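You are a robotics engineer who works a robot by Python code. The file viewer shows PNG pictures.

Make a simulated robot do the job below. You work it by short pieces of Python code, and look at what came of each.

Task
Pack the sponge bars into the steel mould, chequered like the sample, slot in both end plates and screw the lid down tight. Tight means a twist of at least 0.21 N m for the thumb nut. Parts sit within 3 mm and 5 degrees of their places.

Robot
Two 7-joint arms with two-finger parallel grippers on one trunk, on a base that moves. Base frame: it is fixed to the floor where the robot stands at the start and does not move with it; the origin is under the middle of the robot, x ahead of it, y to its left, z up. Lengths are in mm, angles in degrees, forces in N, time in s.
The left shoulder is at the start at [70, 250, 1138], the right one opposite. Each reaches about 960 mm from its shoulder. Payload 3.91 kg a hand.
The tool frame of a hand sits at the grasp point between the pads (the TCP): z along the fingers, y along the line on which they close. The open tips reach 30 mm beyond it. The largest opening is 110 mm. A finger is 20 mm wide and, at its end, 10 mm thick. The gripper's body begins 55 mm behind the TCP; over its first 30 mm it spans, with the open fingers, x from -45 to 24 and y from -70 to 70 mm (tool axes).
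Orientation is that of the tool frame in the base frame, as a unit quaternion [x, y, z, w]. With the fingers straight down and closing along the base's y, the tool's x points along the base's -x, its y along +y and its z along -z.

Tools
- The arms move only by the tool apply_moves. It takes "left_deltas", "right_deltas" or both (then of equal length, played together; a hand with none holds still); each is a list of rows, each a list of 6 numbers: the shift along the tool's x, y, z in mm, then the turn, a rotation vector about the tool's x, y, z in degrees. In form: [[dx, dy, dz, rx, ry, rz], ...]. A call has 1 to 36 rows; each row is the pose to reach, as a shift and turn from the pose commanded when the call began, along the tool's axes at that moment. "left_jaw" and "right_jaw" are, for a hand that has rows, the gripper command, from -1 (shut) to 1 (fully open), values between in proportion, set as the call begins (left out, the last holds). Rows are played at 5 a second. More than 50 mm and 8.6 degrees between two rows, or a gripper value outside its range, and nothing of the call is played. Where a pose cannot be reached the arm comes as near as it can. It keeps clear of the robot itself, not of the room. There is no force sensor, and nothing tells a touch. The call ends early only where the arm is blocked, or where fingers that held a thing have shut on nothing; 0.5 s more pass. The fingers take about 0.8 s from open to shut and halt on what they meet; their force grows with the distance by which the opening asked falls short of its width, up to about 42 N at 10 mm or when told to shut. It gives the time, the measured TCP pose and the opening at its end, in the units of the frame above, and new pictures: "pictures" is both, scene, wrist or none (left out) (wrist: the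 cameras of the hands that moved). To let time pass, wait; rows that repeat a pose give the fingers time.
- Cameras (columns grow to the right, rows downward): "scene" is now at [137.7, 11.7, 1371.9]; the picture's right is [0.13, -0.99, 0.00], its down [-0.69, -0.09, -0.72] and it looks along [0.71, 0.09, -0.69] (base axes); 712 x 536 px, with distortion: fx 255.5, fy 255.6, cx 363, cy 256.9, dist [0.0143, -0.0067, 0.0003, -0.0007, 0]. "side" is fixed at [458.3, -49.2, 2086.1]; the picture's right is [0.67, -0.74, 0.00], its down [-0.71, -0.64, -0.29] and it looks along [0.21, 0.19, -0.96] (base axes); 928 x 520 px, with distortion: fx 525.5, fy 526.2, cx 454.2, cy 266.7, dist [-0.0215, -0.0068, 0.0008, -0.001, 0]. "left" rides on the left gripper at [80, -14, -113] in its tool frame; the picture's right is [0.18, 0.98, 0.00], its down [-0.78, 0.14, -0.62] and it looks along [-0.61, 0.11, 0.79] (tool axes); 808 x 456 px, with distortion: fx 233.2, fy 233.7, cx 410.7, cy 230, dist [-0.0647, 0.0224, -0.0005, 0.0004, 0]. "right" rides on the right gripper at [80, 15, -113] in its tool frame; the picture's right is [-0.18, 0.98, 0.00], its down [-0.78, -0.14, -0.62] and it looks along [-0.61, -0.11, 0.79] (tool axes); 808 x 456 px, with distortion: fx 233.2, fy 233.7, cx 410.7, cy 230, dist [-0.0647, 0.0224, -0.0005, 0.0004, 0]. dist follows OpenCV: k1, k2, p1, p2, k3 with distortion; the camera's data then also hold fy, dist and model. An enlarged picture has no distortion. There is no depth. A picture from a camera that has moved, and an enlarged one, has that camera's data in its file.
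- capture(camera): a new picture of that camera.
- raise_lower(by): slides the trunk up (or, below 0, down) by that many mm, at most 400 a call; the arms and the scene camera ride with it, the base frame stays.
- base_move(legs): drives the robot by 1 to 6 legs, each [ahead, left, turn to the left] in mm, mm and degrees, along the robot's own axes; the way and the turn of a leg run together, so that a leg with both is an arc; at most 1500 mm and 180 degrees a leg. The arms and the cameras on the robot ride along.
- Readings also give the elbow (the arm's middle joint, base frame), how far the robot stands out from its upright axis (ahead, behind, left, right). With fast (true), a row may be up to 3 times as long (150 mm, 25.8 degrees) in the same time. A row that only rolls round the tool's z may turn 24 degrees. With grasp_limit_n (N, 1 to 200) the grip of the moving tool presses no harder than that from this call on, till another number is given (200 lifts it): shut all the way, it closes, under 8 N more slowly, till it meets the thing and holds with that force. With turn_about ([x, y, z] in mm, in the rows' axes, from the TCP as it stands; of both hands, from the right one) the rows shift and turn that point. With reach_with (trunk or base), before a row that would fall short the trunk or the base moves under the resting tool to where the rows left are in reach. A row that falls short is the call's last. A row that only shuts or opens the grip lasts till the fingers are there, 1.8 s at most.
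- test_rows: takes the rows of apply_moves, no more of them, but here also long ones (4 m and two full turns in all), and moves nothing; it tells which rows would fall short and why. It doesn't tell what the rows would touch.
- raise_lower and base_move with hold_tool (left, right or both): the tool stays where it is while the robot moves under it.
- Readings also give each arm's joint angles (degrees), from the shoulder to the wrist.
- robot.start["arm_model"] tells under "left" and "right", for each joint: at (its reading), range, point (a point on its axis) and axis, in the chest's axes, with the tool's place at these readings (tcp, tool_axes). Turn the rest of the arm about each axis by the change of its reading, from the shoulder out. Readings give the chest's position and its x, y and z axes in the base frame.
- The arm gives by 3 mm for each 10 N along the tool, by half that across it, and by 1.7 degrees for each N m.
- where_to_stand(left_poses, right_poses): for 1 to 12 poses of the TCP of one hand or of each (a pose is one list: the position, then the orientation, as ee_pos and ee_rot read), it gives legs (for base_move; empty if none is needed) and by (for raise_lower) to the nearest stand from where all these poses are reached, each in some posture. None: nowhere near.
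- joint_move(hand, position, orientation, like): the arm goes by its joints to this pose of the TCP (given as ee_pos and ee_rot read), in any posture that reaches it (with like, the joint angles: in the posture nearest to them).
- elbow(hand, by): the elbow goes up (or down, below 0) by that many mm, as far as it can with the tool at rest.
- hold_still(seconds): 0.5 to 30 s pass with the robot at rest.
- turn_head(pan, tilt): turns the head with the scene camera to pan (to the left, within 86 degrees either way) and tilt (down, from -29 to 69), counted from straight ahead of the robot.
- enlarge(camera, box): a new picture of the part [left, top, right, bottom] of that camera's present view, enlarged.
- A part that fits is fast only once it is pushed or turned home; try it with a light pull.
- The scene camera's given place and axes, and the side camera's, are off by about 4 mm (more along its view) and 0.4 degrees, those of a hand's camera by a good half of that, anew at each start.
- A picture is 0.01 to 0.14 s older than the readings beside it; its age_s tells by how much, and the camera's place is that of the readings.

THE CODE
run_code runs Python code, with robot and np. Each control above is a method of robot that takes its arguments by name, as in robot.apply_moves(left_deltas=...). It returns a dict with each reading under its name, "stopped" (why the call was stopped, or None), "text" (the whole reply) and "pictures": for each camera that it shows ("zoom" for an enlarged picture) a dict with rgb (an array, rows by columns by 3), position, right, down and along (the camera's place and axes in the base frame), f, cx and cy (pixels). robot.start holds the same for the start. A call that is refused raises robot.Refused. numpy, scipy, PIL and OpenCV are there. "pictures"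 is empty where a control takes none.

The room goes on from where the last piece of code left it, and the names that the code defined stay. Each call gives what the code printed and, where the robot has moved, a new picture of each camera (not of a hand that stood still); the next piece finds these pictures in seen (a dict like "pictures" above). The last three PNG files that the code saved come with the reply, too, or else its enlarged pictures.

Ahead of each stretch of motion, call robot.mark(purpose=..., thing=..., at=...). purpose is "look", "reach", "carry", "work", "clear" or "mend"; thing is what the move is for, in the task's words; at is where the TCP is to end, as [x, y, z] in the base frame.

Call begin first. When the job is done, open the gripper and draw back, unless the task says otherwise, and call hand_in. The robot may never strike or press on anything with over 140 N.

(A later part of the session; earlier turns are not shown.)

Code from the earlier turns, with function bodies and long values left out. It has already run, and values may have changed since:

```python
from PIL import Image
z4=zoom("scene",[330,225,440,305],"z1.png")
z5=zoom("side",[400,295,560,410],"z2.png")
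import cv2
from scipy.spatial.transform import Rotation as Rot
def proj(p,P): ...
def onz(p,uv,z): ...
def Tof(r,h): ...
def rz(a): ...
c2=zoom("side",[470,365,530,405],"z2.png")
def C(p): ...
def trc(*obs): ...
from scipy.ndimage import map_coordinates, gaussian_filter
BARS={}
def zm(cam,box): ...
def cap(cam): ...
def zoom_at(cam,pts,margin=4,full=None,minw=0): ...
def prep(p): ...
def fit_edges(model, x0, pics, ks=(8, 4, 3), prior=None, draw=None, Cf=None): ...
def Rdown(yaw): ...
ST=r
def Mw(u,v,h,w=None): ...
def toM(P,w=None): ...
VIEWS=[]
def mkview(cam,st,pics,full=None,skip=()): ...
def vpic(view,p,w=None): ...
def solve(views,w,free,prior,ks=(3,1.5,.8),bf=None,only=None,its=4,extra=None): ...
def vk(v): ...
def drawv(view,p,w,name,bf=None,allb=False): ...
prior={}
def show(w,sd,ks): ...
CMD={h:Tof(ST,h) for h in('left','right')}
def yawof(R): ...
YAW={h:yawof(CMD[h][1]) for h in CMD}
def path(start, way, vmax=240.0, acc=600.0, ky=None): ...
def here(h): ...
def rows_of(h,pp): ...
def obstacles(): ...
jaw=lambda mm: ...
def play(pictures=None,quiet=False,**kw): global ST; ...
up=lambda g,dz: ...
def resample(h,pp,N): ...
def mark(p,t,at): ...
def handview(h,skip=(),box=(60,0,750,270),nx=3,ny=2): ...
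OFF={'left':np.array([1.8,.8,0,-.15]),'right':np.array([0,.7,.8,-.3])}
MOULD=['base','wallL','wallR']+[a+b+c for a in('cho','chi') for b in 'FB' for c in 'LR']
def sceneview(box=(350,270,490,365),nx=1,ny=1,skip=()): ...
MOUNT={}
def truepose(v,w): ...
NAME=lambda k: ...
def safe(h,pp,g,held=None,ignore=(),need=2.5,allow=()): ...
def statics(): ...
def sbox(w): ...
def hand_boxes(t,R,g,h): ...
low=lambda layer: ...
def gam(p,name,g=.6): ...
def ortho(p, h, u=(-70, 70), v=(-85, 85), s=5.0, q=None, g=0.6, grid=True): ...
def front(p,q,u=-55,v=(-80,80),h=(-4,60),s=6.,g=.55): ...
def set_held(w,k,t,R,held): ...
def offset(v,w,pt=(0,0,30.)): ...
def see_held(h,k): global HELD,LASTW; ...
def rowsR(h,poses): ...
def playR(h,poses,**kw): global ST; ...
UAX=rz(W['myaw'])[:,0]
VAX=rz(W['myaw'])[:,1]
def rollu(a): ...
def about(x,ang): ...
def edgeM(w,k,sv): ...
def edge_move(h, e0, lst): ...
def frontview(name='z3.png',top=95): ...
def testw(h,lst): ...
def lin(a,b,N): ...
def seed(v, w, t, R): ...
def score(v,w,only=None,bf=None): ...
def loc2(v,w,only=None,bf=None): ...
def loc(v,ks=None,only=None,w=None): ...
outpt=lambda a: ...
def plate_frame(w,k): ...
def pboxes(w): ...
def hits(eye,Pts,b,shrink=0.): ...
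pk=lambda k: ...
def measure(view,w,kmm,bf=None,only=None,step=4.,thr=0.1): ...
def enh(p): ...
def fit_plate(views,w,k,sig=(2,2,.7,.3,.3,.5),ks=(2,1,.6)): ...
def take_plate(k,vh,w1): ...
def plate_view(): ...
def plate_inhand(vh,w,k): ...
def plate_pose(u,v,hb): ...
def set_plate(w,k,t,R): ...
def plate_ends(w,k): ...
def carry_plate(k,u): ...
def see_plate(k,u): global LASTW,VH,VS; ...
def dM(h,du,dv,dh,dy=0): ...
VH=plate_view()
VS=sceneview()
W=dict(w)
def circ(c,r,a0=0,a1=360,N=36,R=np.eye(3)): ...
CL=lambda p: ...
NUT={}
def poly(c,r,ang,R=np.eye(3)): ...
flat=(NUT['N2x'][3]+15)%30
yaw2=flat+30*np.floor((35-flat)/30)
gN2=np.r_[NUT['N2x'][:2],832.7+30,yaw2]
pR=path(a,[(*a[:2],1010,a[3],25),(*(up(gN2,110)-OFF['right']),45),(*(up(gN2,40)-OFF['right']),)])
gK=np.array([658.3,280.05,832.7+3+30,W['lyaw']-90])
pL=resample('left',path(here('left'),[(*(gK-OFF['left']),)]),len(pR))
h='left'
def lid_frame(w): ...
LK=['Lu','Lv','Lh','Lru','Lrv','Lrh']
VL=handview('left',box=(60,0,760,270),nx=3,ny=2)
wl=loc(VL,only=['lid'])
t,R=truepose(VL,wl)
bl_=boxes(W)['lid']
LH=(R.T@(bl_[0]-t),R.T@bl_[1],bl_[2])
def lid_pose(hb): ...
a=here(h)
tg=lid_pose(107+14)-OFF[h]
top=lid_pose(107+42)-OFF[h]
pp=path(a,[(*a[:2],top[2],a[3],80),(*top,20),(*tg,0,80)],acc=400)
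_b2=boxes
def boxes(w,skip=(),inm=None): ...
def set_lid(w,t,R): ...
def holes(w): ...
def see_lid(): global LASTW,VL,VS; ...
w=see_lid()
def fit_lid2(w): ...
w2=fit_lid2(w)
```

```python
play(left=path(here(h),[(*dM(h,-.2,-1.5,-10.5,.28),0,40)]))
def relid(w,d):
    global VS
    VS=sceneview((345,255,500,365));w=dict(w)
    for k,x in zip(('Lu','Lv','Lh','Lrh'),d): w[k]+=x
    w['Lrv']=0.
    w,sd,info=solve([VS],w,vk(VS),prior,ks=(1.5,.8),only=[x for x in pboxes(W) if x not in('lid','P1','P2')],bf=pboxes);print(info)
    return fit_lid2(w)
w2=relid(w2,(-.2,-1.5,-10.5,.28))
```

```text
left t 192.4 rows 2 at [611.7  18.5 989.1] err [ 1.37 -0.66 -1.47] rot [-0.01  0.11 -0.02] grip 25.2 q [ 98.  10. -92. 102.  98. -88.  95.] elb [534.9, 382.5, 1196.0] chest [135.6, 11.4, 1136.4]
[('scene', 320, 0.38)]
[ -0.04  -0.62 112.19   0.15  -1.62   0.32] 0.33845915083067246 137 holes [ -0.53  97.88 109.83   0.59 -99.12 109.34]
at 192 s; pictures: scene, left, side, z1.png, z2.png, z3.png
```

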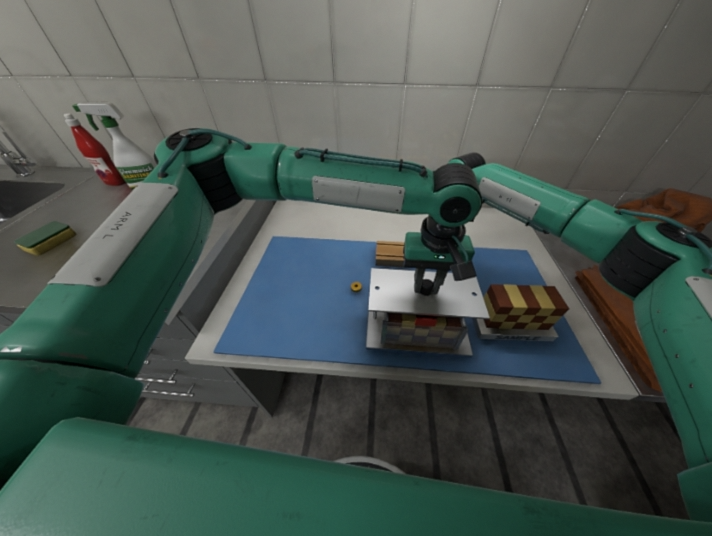

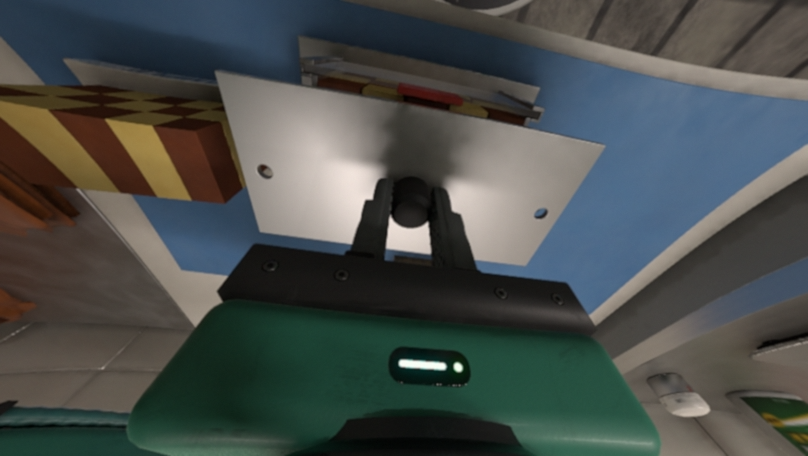

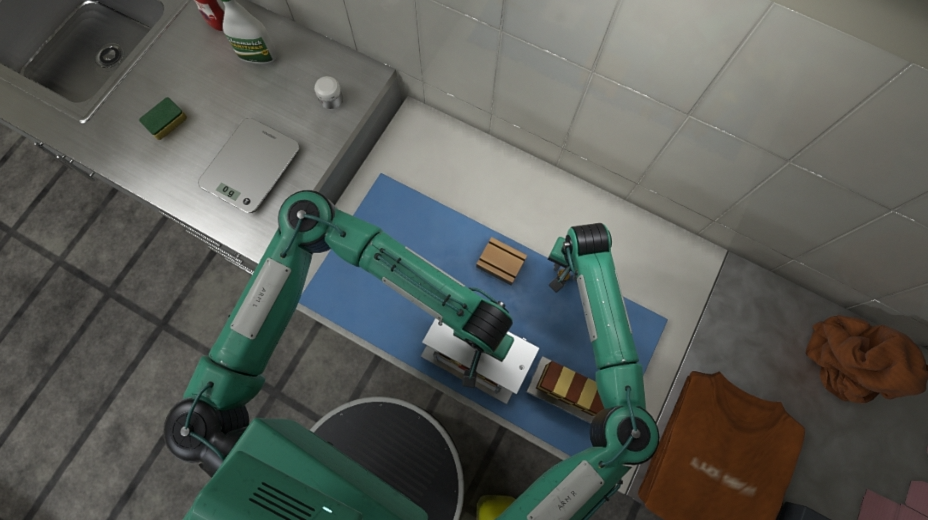

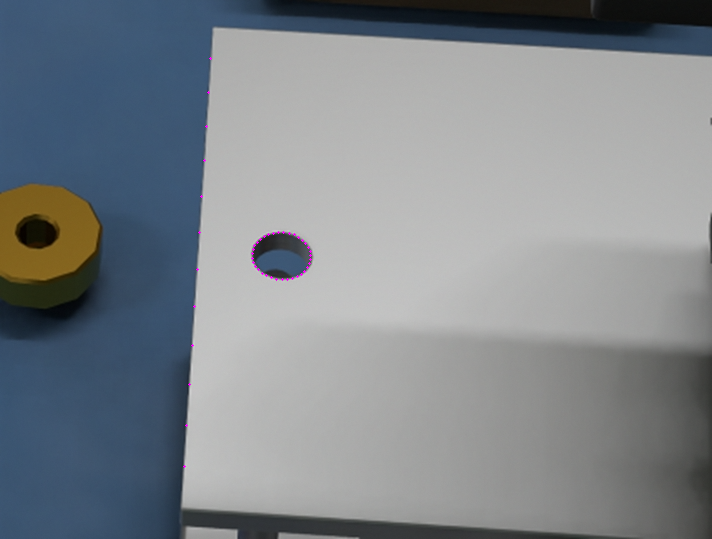

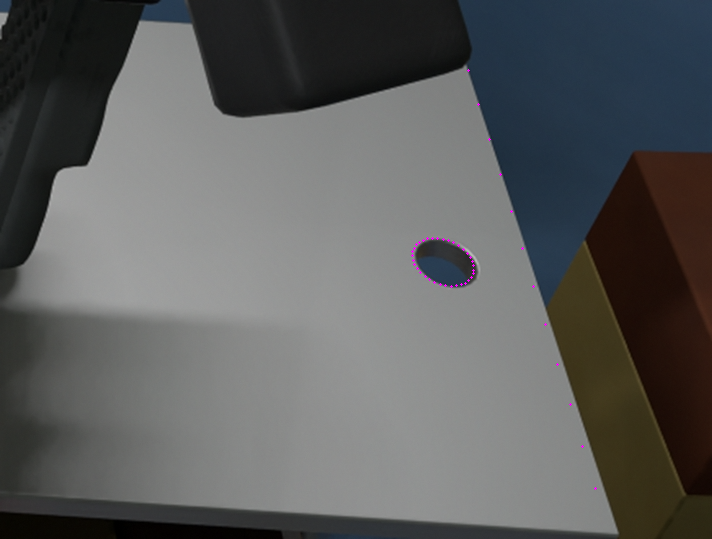

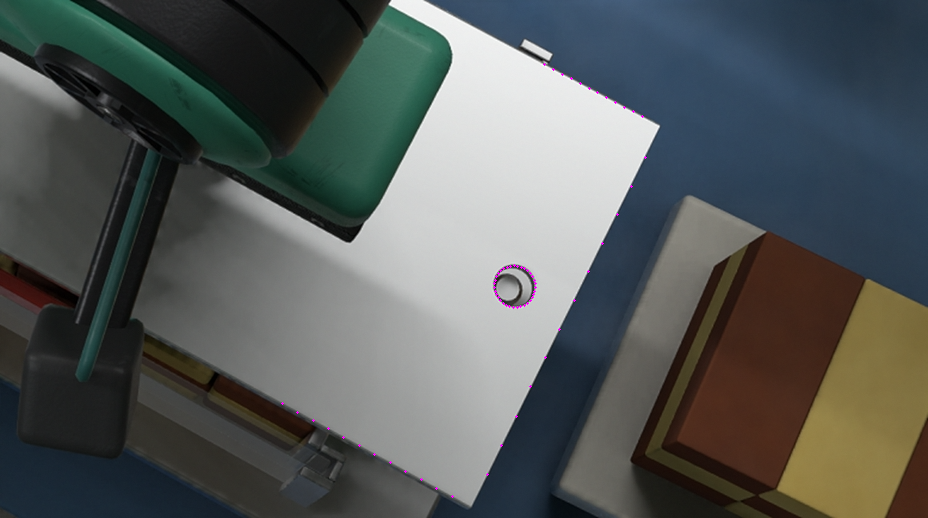

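```python
play(left=[dM(h,.3,.55,-.8,-.12),dM(h,.3,.55,-3,-.12),dM(h,.3,.55,-6.5,-.12),dM(h,.3,.55,-10,-.12)])
w2=relid(w2,(.3,.55,-10,-.12))
```

```text
left t 193.5 rows 4 at [612.   19.7 979.7] err [ 1.5  -0.06 -0.87] rot [0.1  0.13 0.1 ] grip 25.2 q [ 98.   9. -93. 102.  97. -87.  95.] elb [540.4, 381.8, 1187.8] chest [135.7, 11.4, 1136.4]
[('scene', 310, 0.46)]
[  0.82  -1.08 102.85   0.18  -0.02   0.33] 0.3393417038095445 137 holes [  0.25  97.42 100.55   1.39 -99.57  99.94]
at 193 s; pictures: scene, left, side, z1.png, z2.png, z3.png
```

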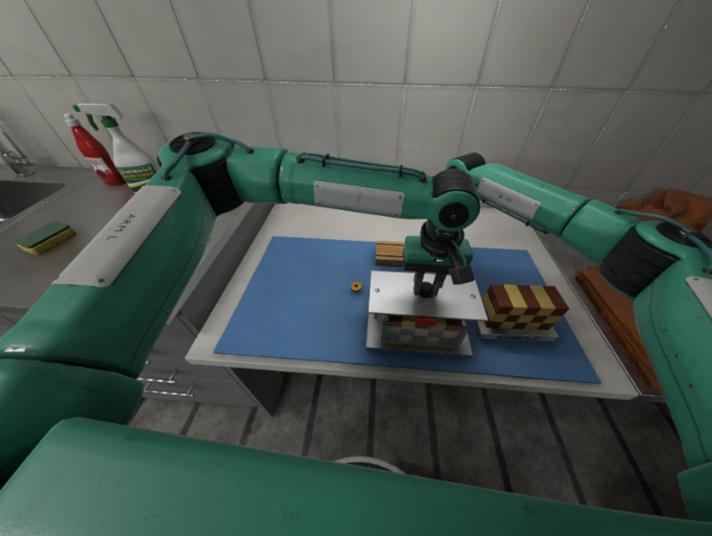

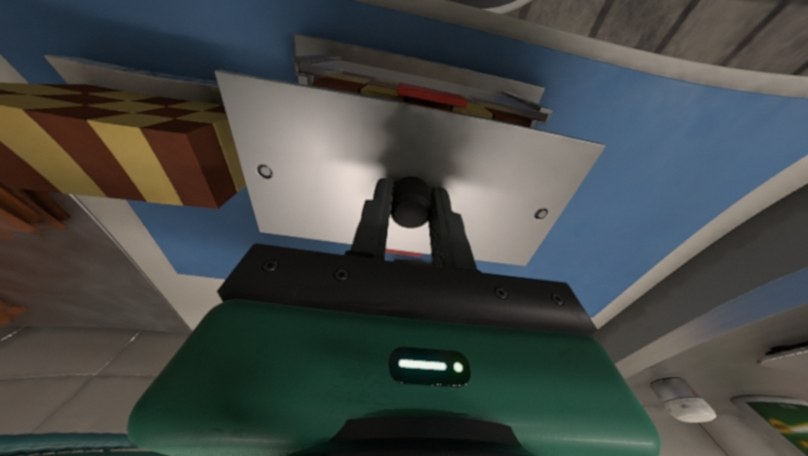

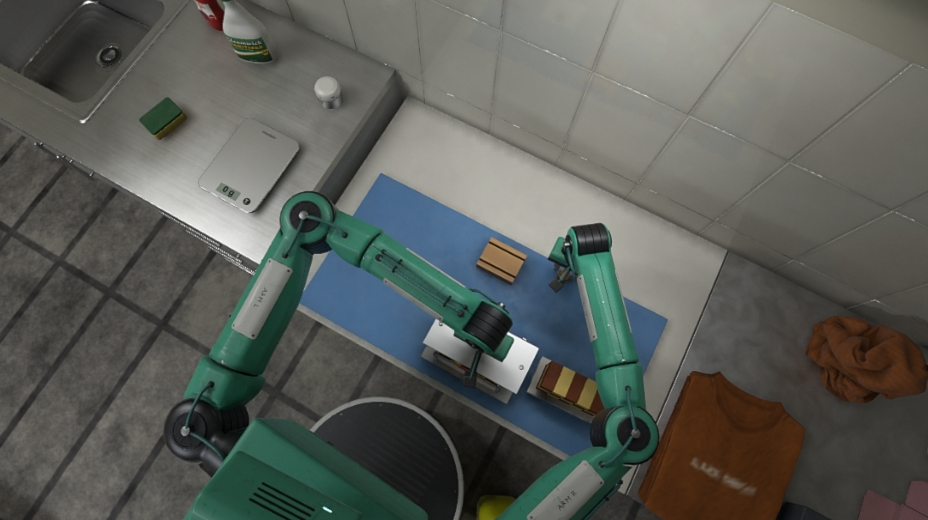

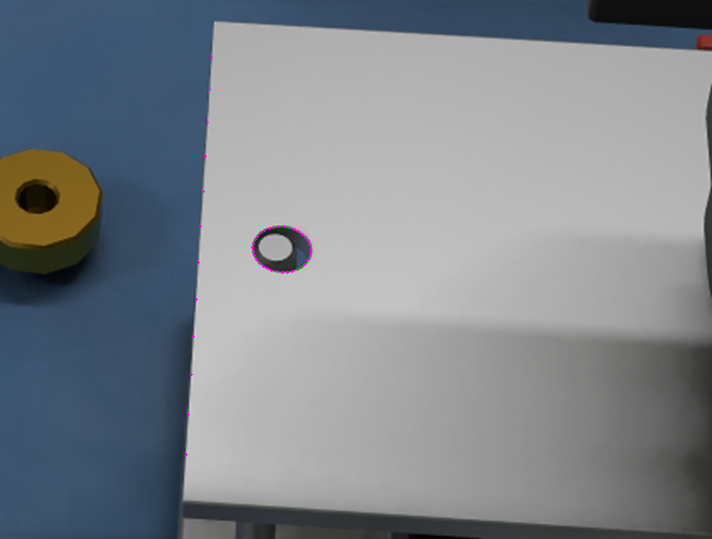

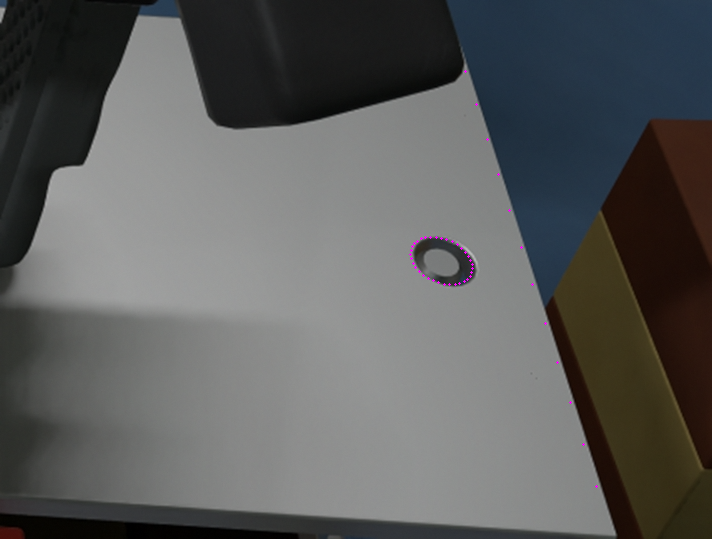

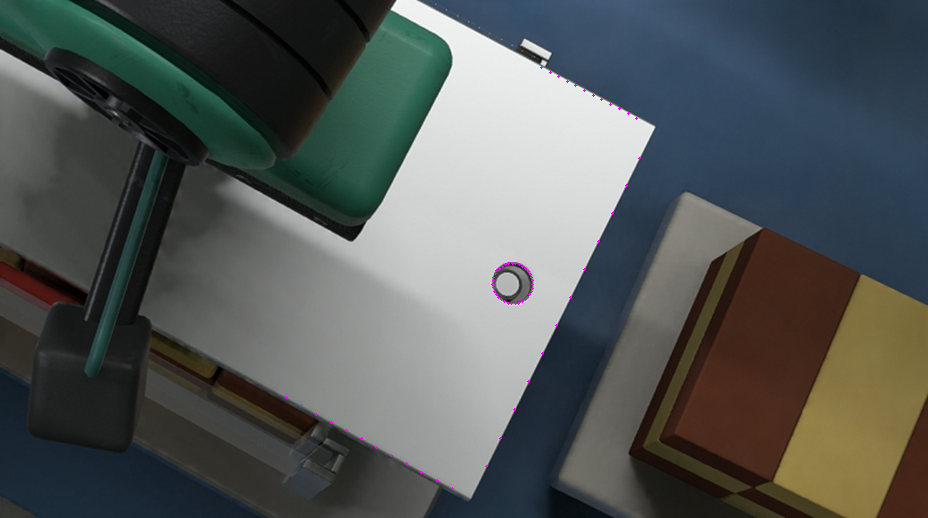

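```python
play(left=path(here(h),[(*dM(h,-.4,1.1,-6,-.18),2,35),(*dM(h,-.4,1.2,-18.7,-.18),0,25)]))
w2=relid(w2,(-.4,1.1,-16.7,-.18))
```

```text
left t 194.5 rows 4 at [611.   21.3 963.7] err [1.16 0.46 1.83] rot [-0.11 -0.01  0.28] grip 25.2 q [ 96.  10. -94. 102.  95. -86.  95.] elb [535.7, 385.7, 1178.7] chest [135.3, 11.5, 1136.5]
[('scene', 305, 0.38)]
[ 0.26  0.75 86.52 -0.43 -0.03  0.32] 0.31104590708584434 136 holes [ -0.29  99.23  83.17   0.81 -97.76  84.66]
at 194 s; pictures: scene, left, side, z1.png, z2.png, z3.png
```

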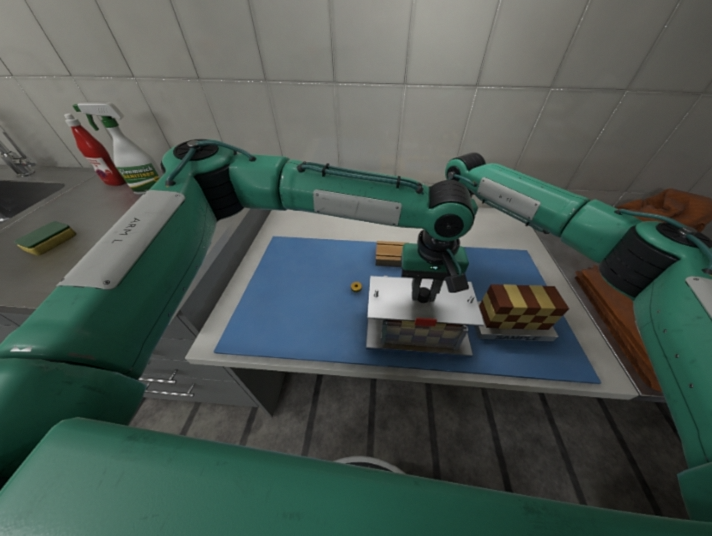

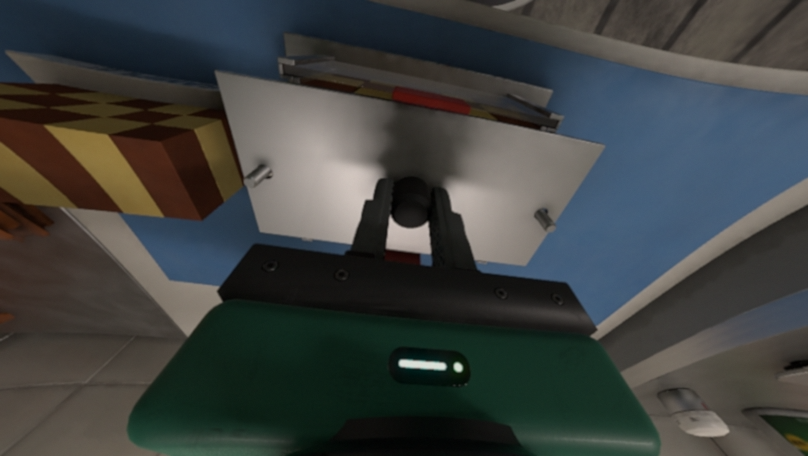

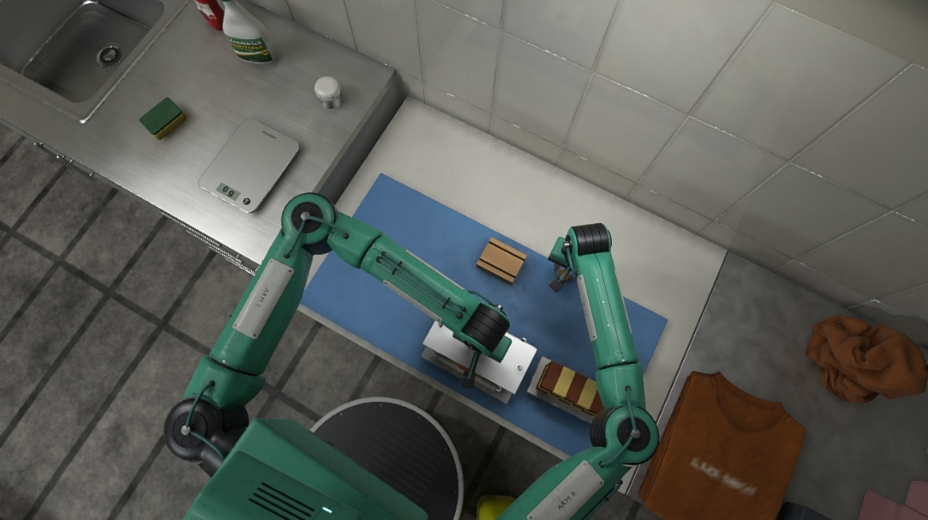

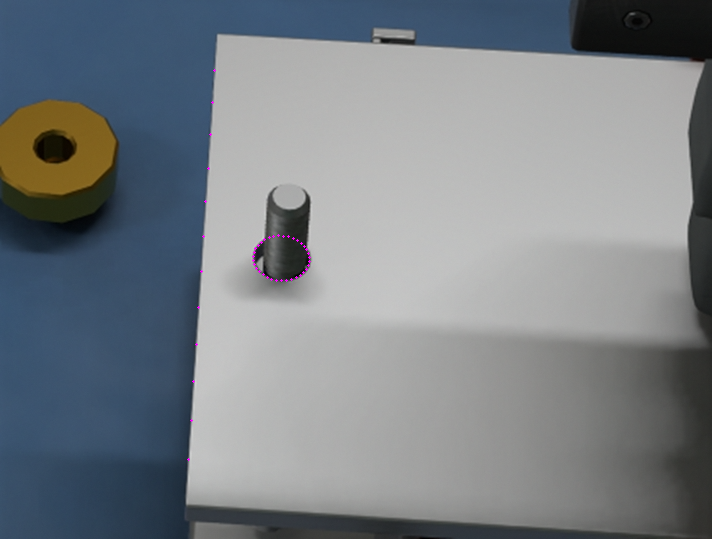

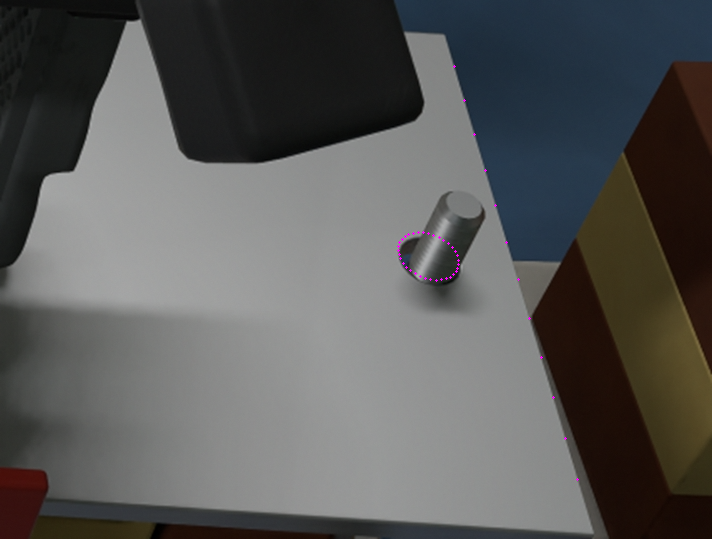

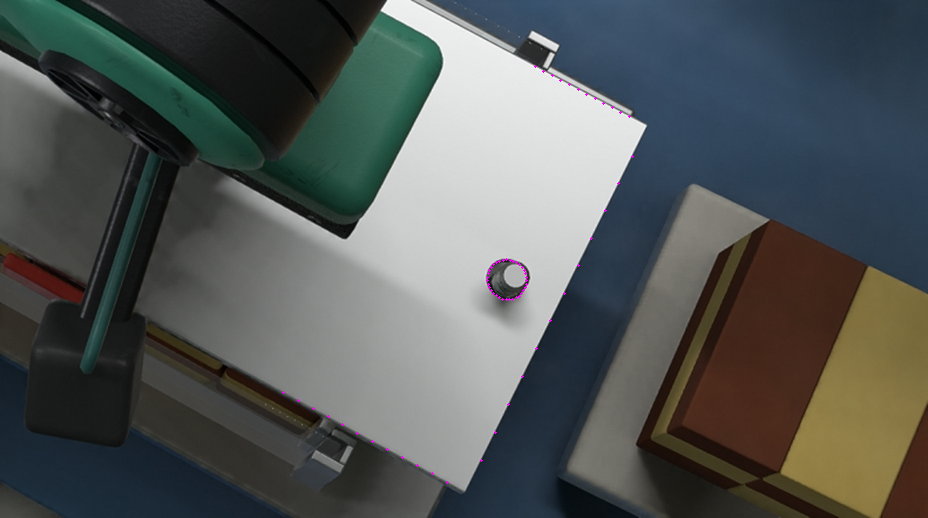

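```python
W=dict(w2);W.update(Lh=86.1,Lru=0.,Lrv=0.)
def toolcam(p):
    q=dict(p);m,Rm=MOUNT[p['cam']];q['position']=m;q['right'],q['down'],q['along']=Rm;return q
def nut_in_tool(h,guess,name='z1.png',zsig=.5):
    full=cap(h);uv=proj(toolcam(full),[guess])[0];pz=zm(h,[uv[0]-60,uv[1]-34,uv[0]+60,uv[1]+34]);best=None
    for a0 in(15,5,25):
        x0=np.r_[guess,a0,14.3,5.1]
        x,e,m=fit_edges(lambda x,eye:(lambda x:poly(x[:3],x[4],x[3])+poly(x[:3],x[5],x[3])),x0,[pz],ks=(14,8,4,2),Cf=toolcam,prior=lambda x:(x-x0)/np.array([5,5,zsig/10,30,1,1]))
        if best is None or e/m<best[1]/best[2]: best=(x,e,m)
    x=best[0];im=(255*(pz['rgb']/255.)**.6).astype(np.uint8).copy()
    for uv in proj(toolcam(pz),np.vstack(poly(x[:3],x[4],x[3])+poly(x[:3],x[5],x[3]))): cv2.circle(im,(int(round(uv[0])),int(round(uv[1]))),1,(255,0,255),-1)
    Image.fromarray(im).save(name);print(h,'nut top in tool',*best);return x
x=nut_in_tool('right',[0,0,40+862.7-843.3])
pz=zoom_at('scene',[[895.3,-10.5,850]],minw=45);gam(pz,'z2.png')
```

```text
right nut top in tool [-0.16  0.26 59.4  15.48 15.07  5.61] 0.29363220992363065 34
at 194 s; pictures: z1.png, z2.png
```

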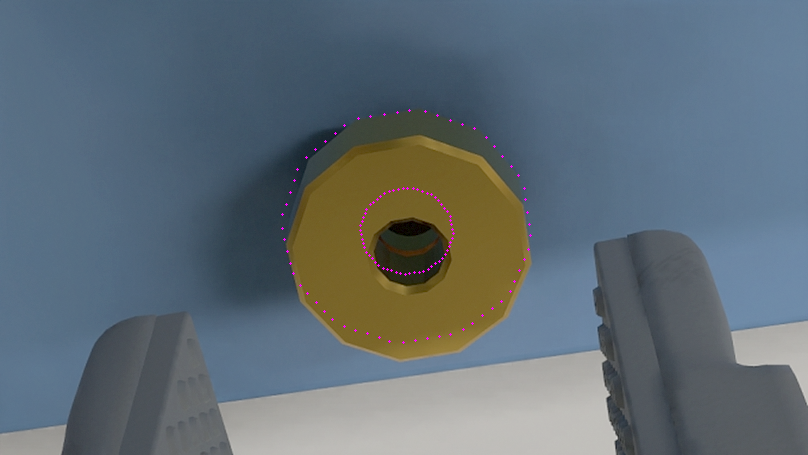

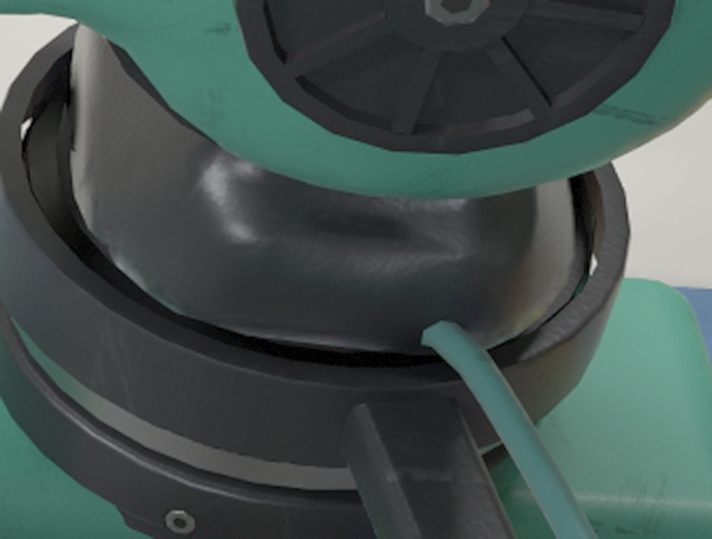

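```python
def nut_in_tool(h,guess,name='z1.png',zsig=.5,free_z=False,a0s=(15,)):
    full=cap(h);uv=proj(toolcam(full),[guess])[0];pz=zm(h,[uv[0]-60,uv[1]-34,uv[0]+60,uv[1]+34]);q=toolcam(pz)
    g=prep(pz);G=gaussian_filter(np.sqrt(sum(np.hypot(*np.gradient(gi))**2 for gi in g)),2.);G=np.minimum(G,.25)
    def shape(x): return poly(x[:3]+[0,0,.8],x[4],x[3])[3:8]+poly(x[:3]+[0,0,.8],x[5],x[3])[3:8]+[poly(x[:3],x[5]+.8,x[3])[i] for i in(9,10,11,0,1)]+[poly(x[:3]+[0,0,.8],x[4],x[3])[i] for i in(9,10,11,0,1)]
    best=(-1,)
    for a0 in a0s:
        P0=np.vstack(shape(np.r_[guess,a0,15.,4.7]))
        for dx in np.arange(-6,6.1,.4):
            for dy in np.arange(-4,4.1,.4):
                u=proj(q,P0+[dx,dy,0]);s=map_coordinates(G,[u[:,1],u[:,0]],order=1).sum()
                if s>best[0]: best=(s,dx,dy,a0)
    x0=np.r_[np.array(guess)+[best[1],best[2],0],best[3],15.,4.7]
    x,e,m=fit_edges(lambda x,eye:shape,x0,[pz],ks=(4,3,2),Cf=toolcam,prior=lambda x:(x-x0)/np.array([5,5,3 if free_z else .02,30,.01 if free_z else 1,1]))
    im=(255*(pz['rgb']/255.)**.6).astype(np.uint8).copy()
    for uv in proj(q,np.vstack(shape(x))): cv2.circle(im,(int(round(uv[0])),int(round(uv[1]))),1,(255,0,255),-1)
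    Image.fromarray(im).save(name);print(h,'nut top in tool',x,round(e,2),m);return x
x=nut_in_tool('right',[0,0,59.6])
```

```text
right nut top in tool [-3.49 -0.06 59.6  15.09 14.94  4.33] 0.14 99
at 194 s; pictures: z1.png
```

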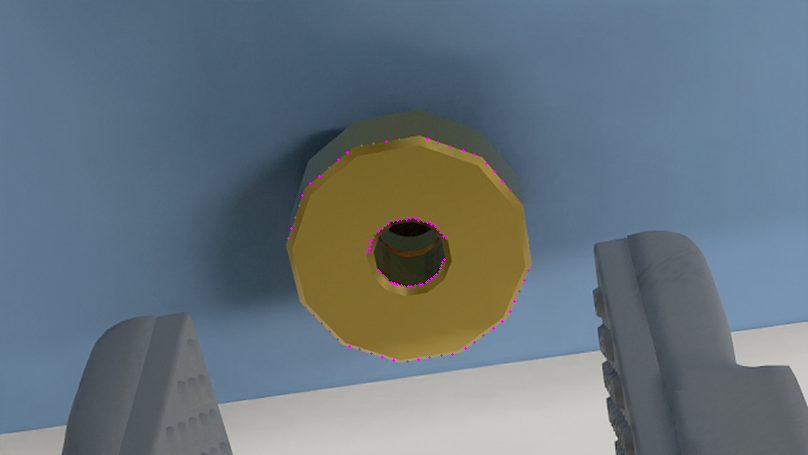

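```python
AX={'right':np.array([-.6,-.1]),'left':np.array([-.2,-.3])}
mark("clear","lid",dM('left',0,0,50))
play(left=[dM('left',0,0,2.),dM('left',0,0,3.)],left_jaw=jaw(42))
_ob=obstacles
def obstacles():
    O=_ob();O['knob']=(Mw(0,0,102),rz(W['myaw']),np.array([13,13,13.]));return O
gN1=np.array([667.65,190.65,843.5+19,69.9]);a=here('left');OFF['left']=np.array([2.,1.2,-.3,.1])
pL=path(a,[(*a[:2],1020,a[3],25),(*(up(gN1,150)-OFF['left']),40),(*(up(gN1,22)-OFF['left']),)]);safe('left',pL,42,allow=[('fp','lid'),('fm','lid')])
t,R=CMD['right'];tg=np.r_[t+R@np.array([x[0]-AX['right'][0],x[1]-0.1,x[2]-19]),YAW['right']]
pR=resample('right',path(here('right'),[(*tg,0,60)]),len(pL))
mark("reach","thumb nut",tg+OFF['right'])
play(left=pL,right=pR)
xr=nut_in_tool('right',[-.6,0,19],'z1.png',free_z=True);xl=nut_in_tool('left',[0,0,41],'z2.png',free_z=True)
pz=zoom_at('scene',[[895.3,-10.5,845]],minw=40);gam(pz,'z3.png')
```

```text
left t 195.1 rows 2 at [611.1  21.3 963.9] err [ 1.26  0.46 -0.97] rot [-0.11 -0.01  0.28] grip 42.4 q [ 96.  10. -94. 102.  95. -86.  95.] elb [535.7, 385.7, 1178.7] chest [135.3, 11.4, 1136.4]
rows 14 near {('fm', 'knob'): (6.9, 1), ('fm2', 'knob'): (7.1, 0)}
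left t 198.9 rows 14 at [667.1 191.6 884.4] err [ 1.45  2.15 -0.4 ] rot [-0.09 -0.07 -0.  ] grip 42.4 q [  92.   29. -102.  102.   90.  -79.  133.] elb [481.3, 507.2, 1150.8] chest [134.7, 11.7, 1137.7]
right t 198.9 rows 14 at [897.  -10.4 862.2] err [ 2.2   0.49 -0.9 ] rot [ 0.11  0.01 -0.13] grip 40.1 q [  83.   20.  -90.   59.  -95.   85. -146.] elb [634.7, -275.7, 1090.2] chest [134.7, 11.7, 1137.7]
right nut top in tool [ 0.75 -0.33 18.98 15.29 15.    4.35] 0.12 95
left nut top in tool [ 1.12 -0.99 41.32 15.21 15.    4.34] 0.24 101
at 199 s; pictures: scene, right, left, side, z1.png, z2.png, z3.png
```

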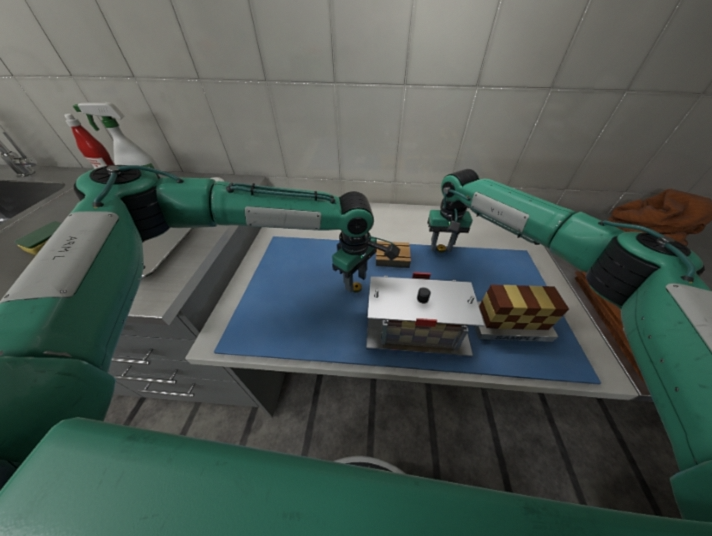

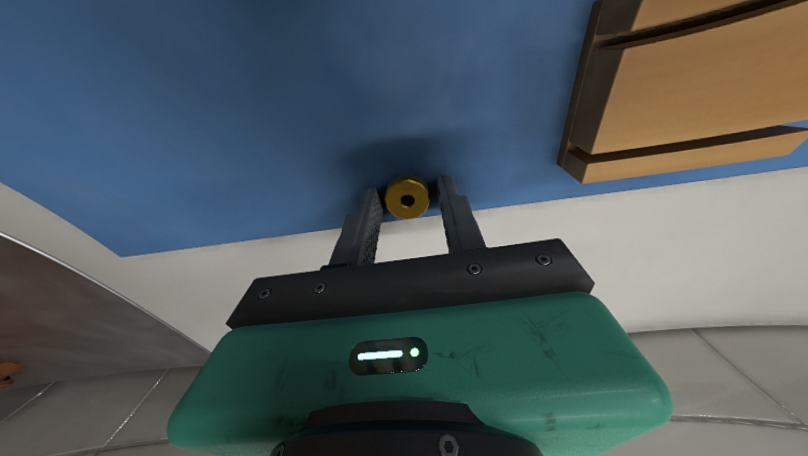

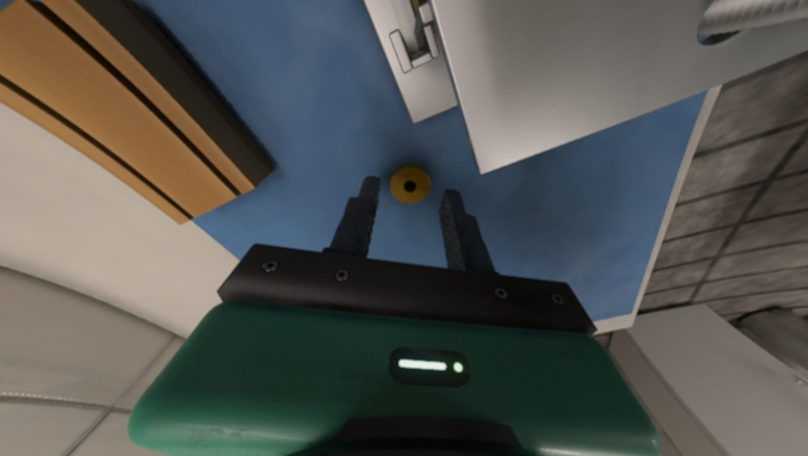

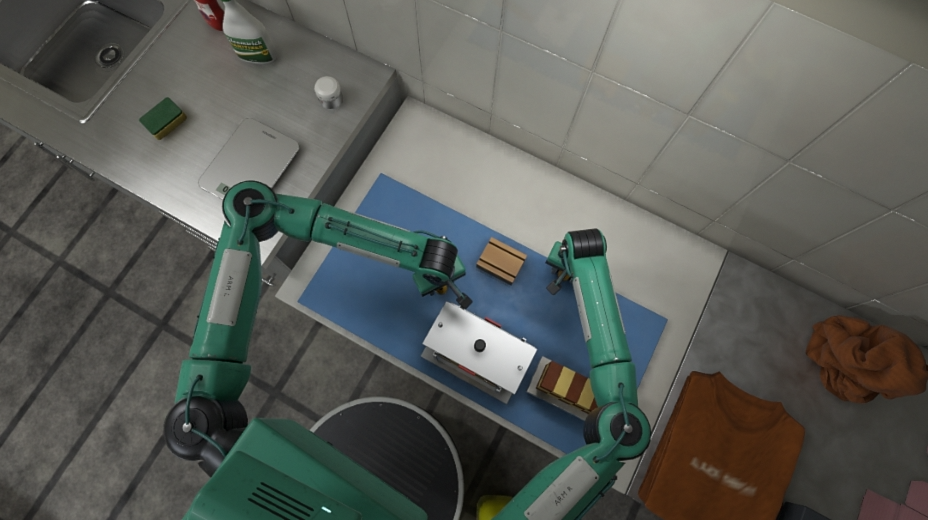

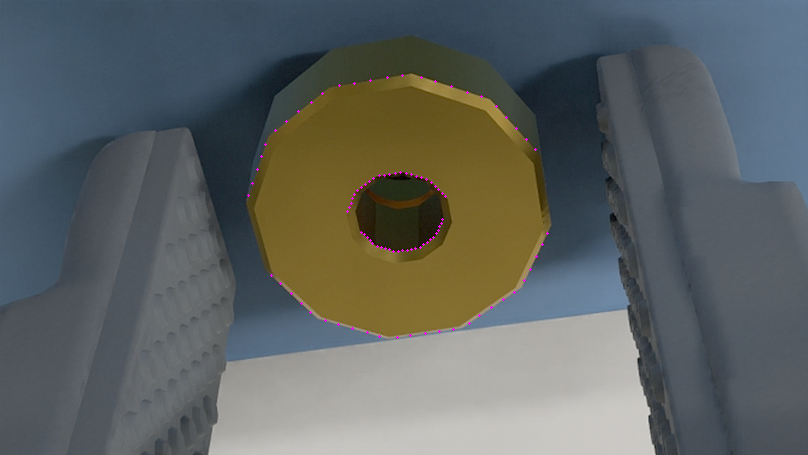

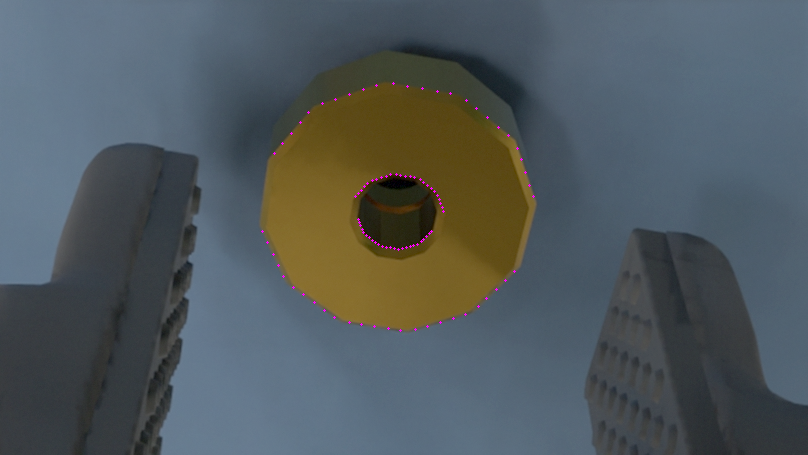

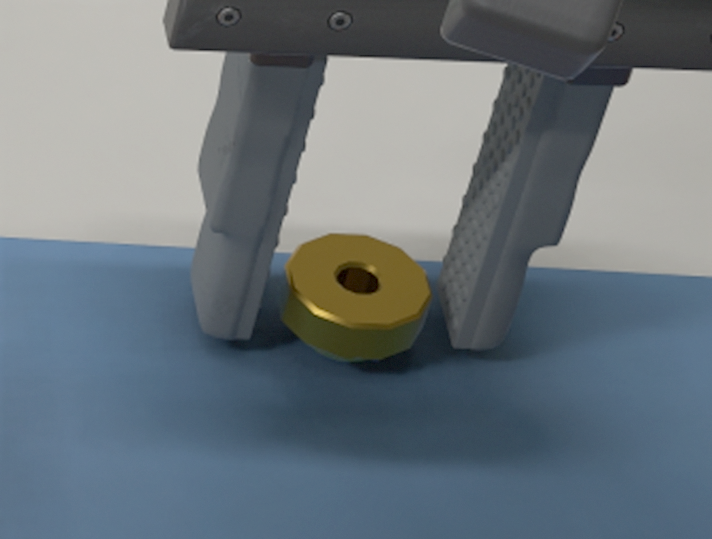

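```python
h='right'
play(right=[here(h)],right_jaw=-1,grasp_limit_n=16)
xr=nut_in_tool('right',xr[:3],'z1.png',free_z=True)
STUD={'right':np.array([.5,-98.45]),'left':np.array([.1,98.6])};NH=16.
def nut_pose(h,xn,hb,yaw,du=0,dv=0): return np.r_[Mw(STUD[h][0]+du,STUD[h][1]+dv,hb+NH)-Rdown(yaw)@xn[:3],yaw]
OFF['right']=np.array([2.5,.4,-.7,0]);a=here(h)
for yw in (70,65,60,55,50):
    tg=nut_pose(h,xr,113,yw)-OFF[h];top=up(tg,35)
    pp=path(a,[(*a[:2],top[2],a[3],90),(*top,20),(*tg,0,70)]);tx=robot.test_rows(right_deltas=rows_of(h,pp))['text'];print(yw,tx[:100])
    if 'every row' in tx: break
yw-=5;tg=nut_pose(h,xr,113,yw)-OFF[h];top=up(tg,35)
pp=path(a,[(*a[:2],top[2],a[3],90),(*top,20),(*tg,0,70)]);safe(h,pp,29,(xr[:3]+[0,0,8],np.eye(3),np.array([15,15,8.])))
mark("carry","thumb nut",nut_pose(h,xr,89,yw));play(right=pp)
def see_nut(h,xn,nutfit=True):
    global VH,VS,LASTW
    ref=[x for x in pboxes(W) if x not in('P1','P2') and x not in BARS]
    VH=handview(h,box=(60,0,760,270),nx=3,ny=2);w=loc2(VH,W,ref,pboxes);offset(VH,w);t,R=truepose(VH,w)
    VS=sceneview((345,255,500,365));w,sd,info=solve([VS],w,vk(VS),prior,ks=(1.5,.8),only=ref,bf=pboxes)
    if nutfit: xn=nut_in_tool(h,xn[:3],'z1.png',free_z=True,a0s=(xn[3],))
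    bot=t+R@(xn[:3]+[0,0,NH]);print('hand cam: nut underside',toM(bot),'stud',STUD[h],'yaw',round(yawof(R),2))
    pz=zoom_at('scene',[bot],minw=45);q=vpic(VS,pz,w);im=(255*(pz['rgb']/255.)**.6).astype(np.uint8).copy()
    for X,col in((np.vstack(poly(t+R@(xn[:3]+[0,0,.8]),15,xn[3],R)),(255,0,255)),(circ(bot,8,N=25),(255,0,0)),(circ(Mw(*STUD[h],107),3.1,N=13),(0,255,0))):
        for uv in proj(q,X): cv2.circle(im,(int(round(uv[0])),int(round(uv[1]))),1,col,-1)
    Image.fromarray(im).save('z2.png');LASTW=w;return toM(bot),xn
nb,xr=see_nut(h,xr)
```

```text
right t 200.1 rows 1 at [897.1 -10.3 861.9] err [ 2.3   0.59 -1.2 ] rot [-0.16  0.33 -0.13] grip 28.2 q [  83.   20.  -90.   59.  -95.   85. -146.] elb [634.9, -276.5, 1093.1] chest [134.6, 11.7, 1137.7]
right nut top in tool [ 1.08  0.08 18.84 15.08 15.    4.36] 0.17 97
70 every row is in reach
rows 13 near {('held', 'table'): (3.9, 0), ('held', 'studR'): (6.0, 12)}
right t 203.0 rows 13 at [634.3 -74.2 990. ] err [ 1.06 -0.28  0.18] rot [ 0.  0. -0.] grip 28.2 q [  91.   45.  -84.  120.  -86.   96. -160.] elb [579.6, -439.5, 1149.9] chest [133.4, 11.2, 1141.1]
loc 118 [('right', 173, 0.52)]
true-cmd at tips [1.8  0.15 0.29] rot [-0.14  0.25 -0.03]
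right nut top in tool [ 1.14  0.11 18.68 15.05 15.    4.36] 0.11 97
hand cam: nut underside [ -0.32 -98.57 114.15] stud [  0.5  -98.45] yaw 64.97
at 203 s; pictures: scene, right, side, z1.png, z2.png
```

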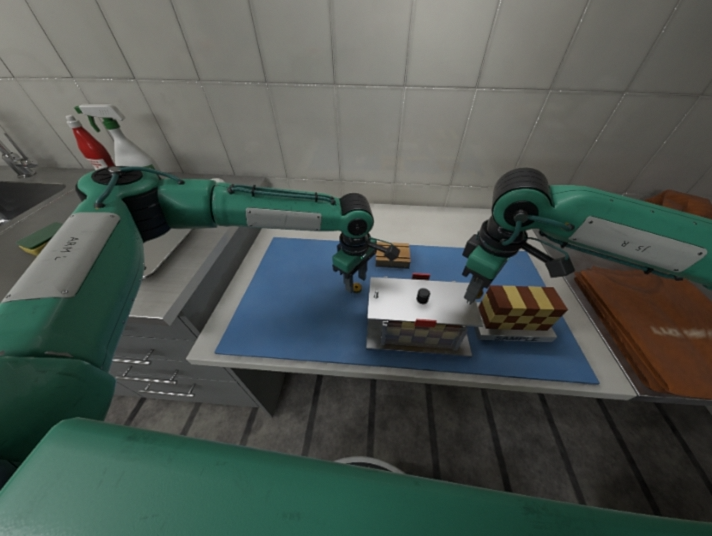

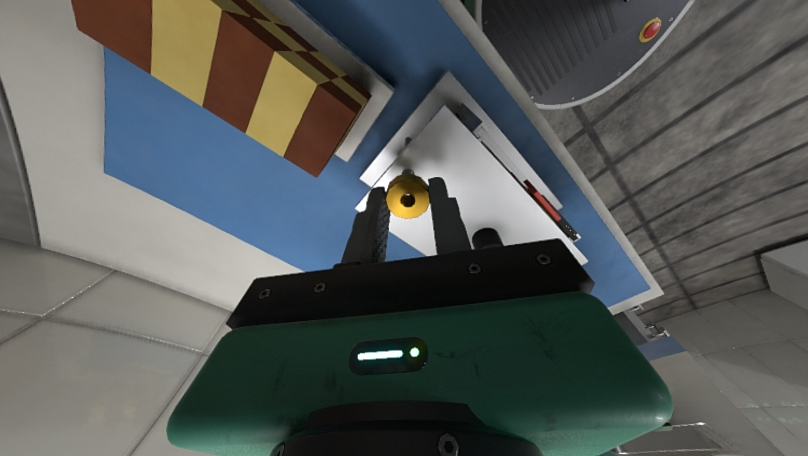

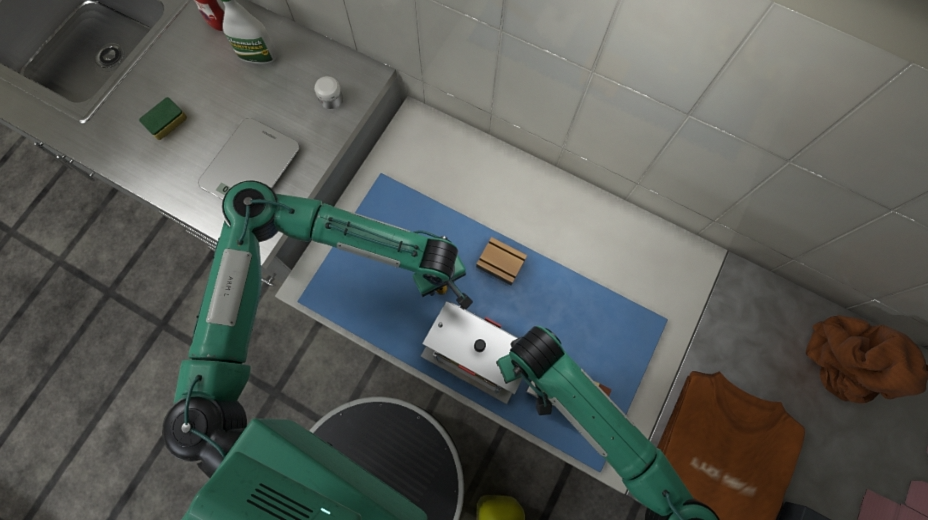

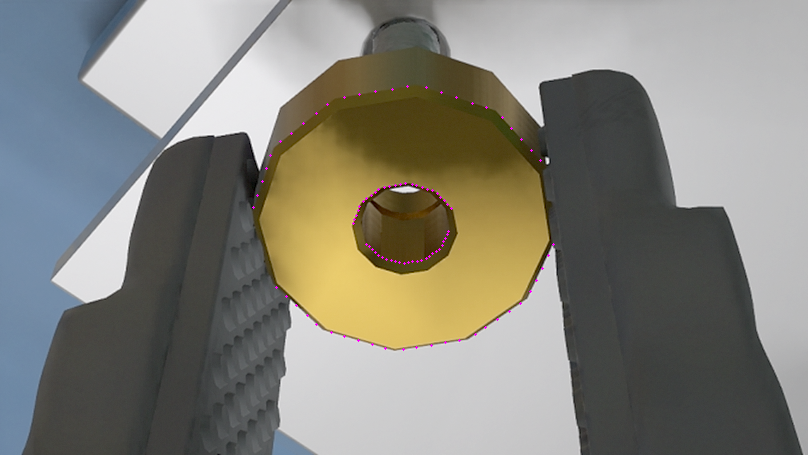

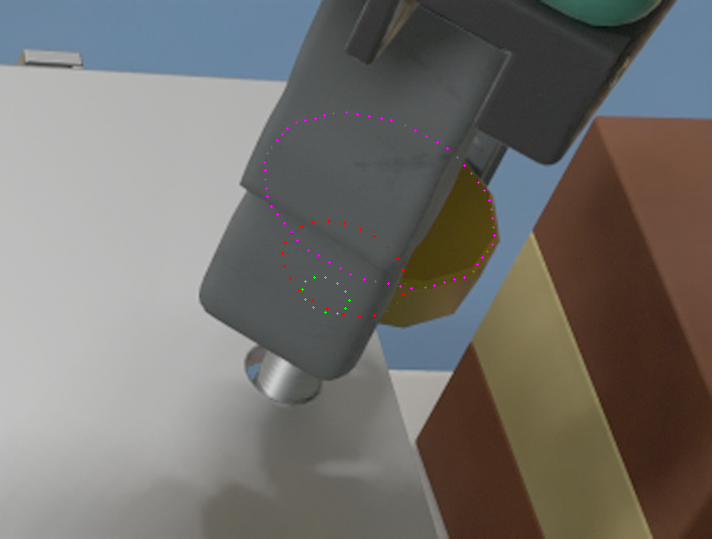

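```python
def stud_overlay(h,xn):
    w=LASTW;t,R=truepose(VH,w);full=cap(h);uv=proj(vpic(VH,full,w),[Mw(*STUD[h],95)])[0];pz=zm(h,[uv[0]-36,uv[1]-20,uv[0]+36,uv[1]+20]);q=vpic(VH,pz,w)
    im=(255*(pz['rgb']/255.)**.8).astype(np.uint8).copy()
    for hh in(88.7,):
        for u in proj(q,circ(Mw(*STUD[h],hh),4,N=25)): cv2.circle(im,(int(round(u[0])),int(round(u[1]))),1,(0,255,0),-1)
    Image.fromarray(im).save('z1.png');c=Mw(*STUD[h],88.7);print('hand px per mm u,v',proj(q,[c+UAX])-proj(q,[c]),proj(q,[c+VAX])-proj(q,[c]),proj(q,[c]))
    c=t+R@xn[:3];pz=zoom_at('scene',[c-[0,0,15]],minw=30);q=vpic(VS,pz,w);im=(255*(pz['rgb']/255.)**.6).astype(np.uint8).copy()
    for X,col in((np.vstack(poly(t+R@(xn[:3]+[0,0,.8]),15,xn[3],R)),(255,0,255)),(circ(Mw(*STUD[h],88.7),4,N=25),(0,255,0))):
        for u in proj(q,X): cv2.circle(im,(int(round(u[0])),int(round(u[1]))),1,col,-1)
    Image.fromarray(im).save('z2.png');print('scene px per mm u,v,h',[proj(q,[c+d])[0]-proj(q,[c])[0] for d in(UAX,VAX,[0,0,1])])
stud_overlay('right',xr)
```

```text
hand px per mm u,v [[-9.22  9.9 ]] [[10.64  8.69]] [[404.57 190.22]]
scene px per mm u,v,h [array([-1.77, -5.92]), array([-7.64, -0.49]), array([ 2.37, -4.68])]
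at 203 s; pictures: z1.png, z2.png
```

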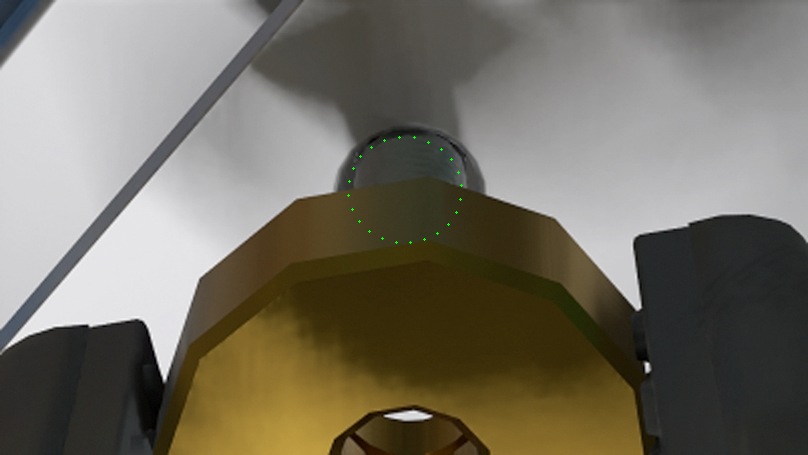

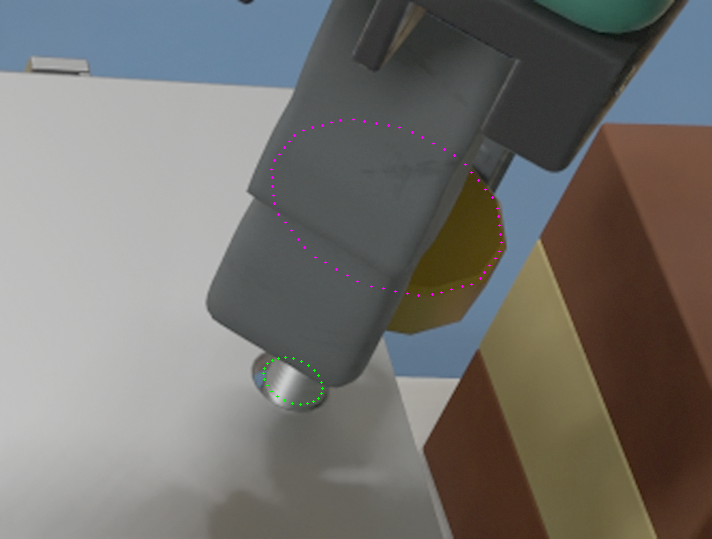

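```python
STUD['right']=np.array([.1,-98.3])
play(right=[dM(h,.35,.3,-2),dM(h,.35,.3,-5),dM(h,.35,.3,-8),dM(h,.35,.3,-10.8)])
nb,xr=see_nut(h,xr)
```

```text
right t 204.4 rows 4 at [634.3 -73.3 979.4] err [0.79 0.25 0.38] rot [ 0.  0. -0.] grip 28.2 q [  90.   46.  -84.  120.  -88.   95. -160.] elb [579.7, -439.6, 1139.5] chest [133.5, 11.1, 1141.0]
loc 111 [('right', 179, 0.8)]
true-cmd at tips [ 1.74 -0.22 -1.71] rot [-0.17  0.34  0.02]
right nut top in tool [ 1.15  0.1  18.63 15.08 15.    4.35] 0.19 105
hand cam: nut underside [ -0.12 -98.64 101.4 ] stud [  0.1 -98.3] yaw 65.02
at 204 s; pictures: scene, right, side, z1.png, z2.png
```

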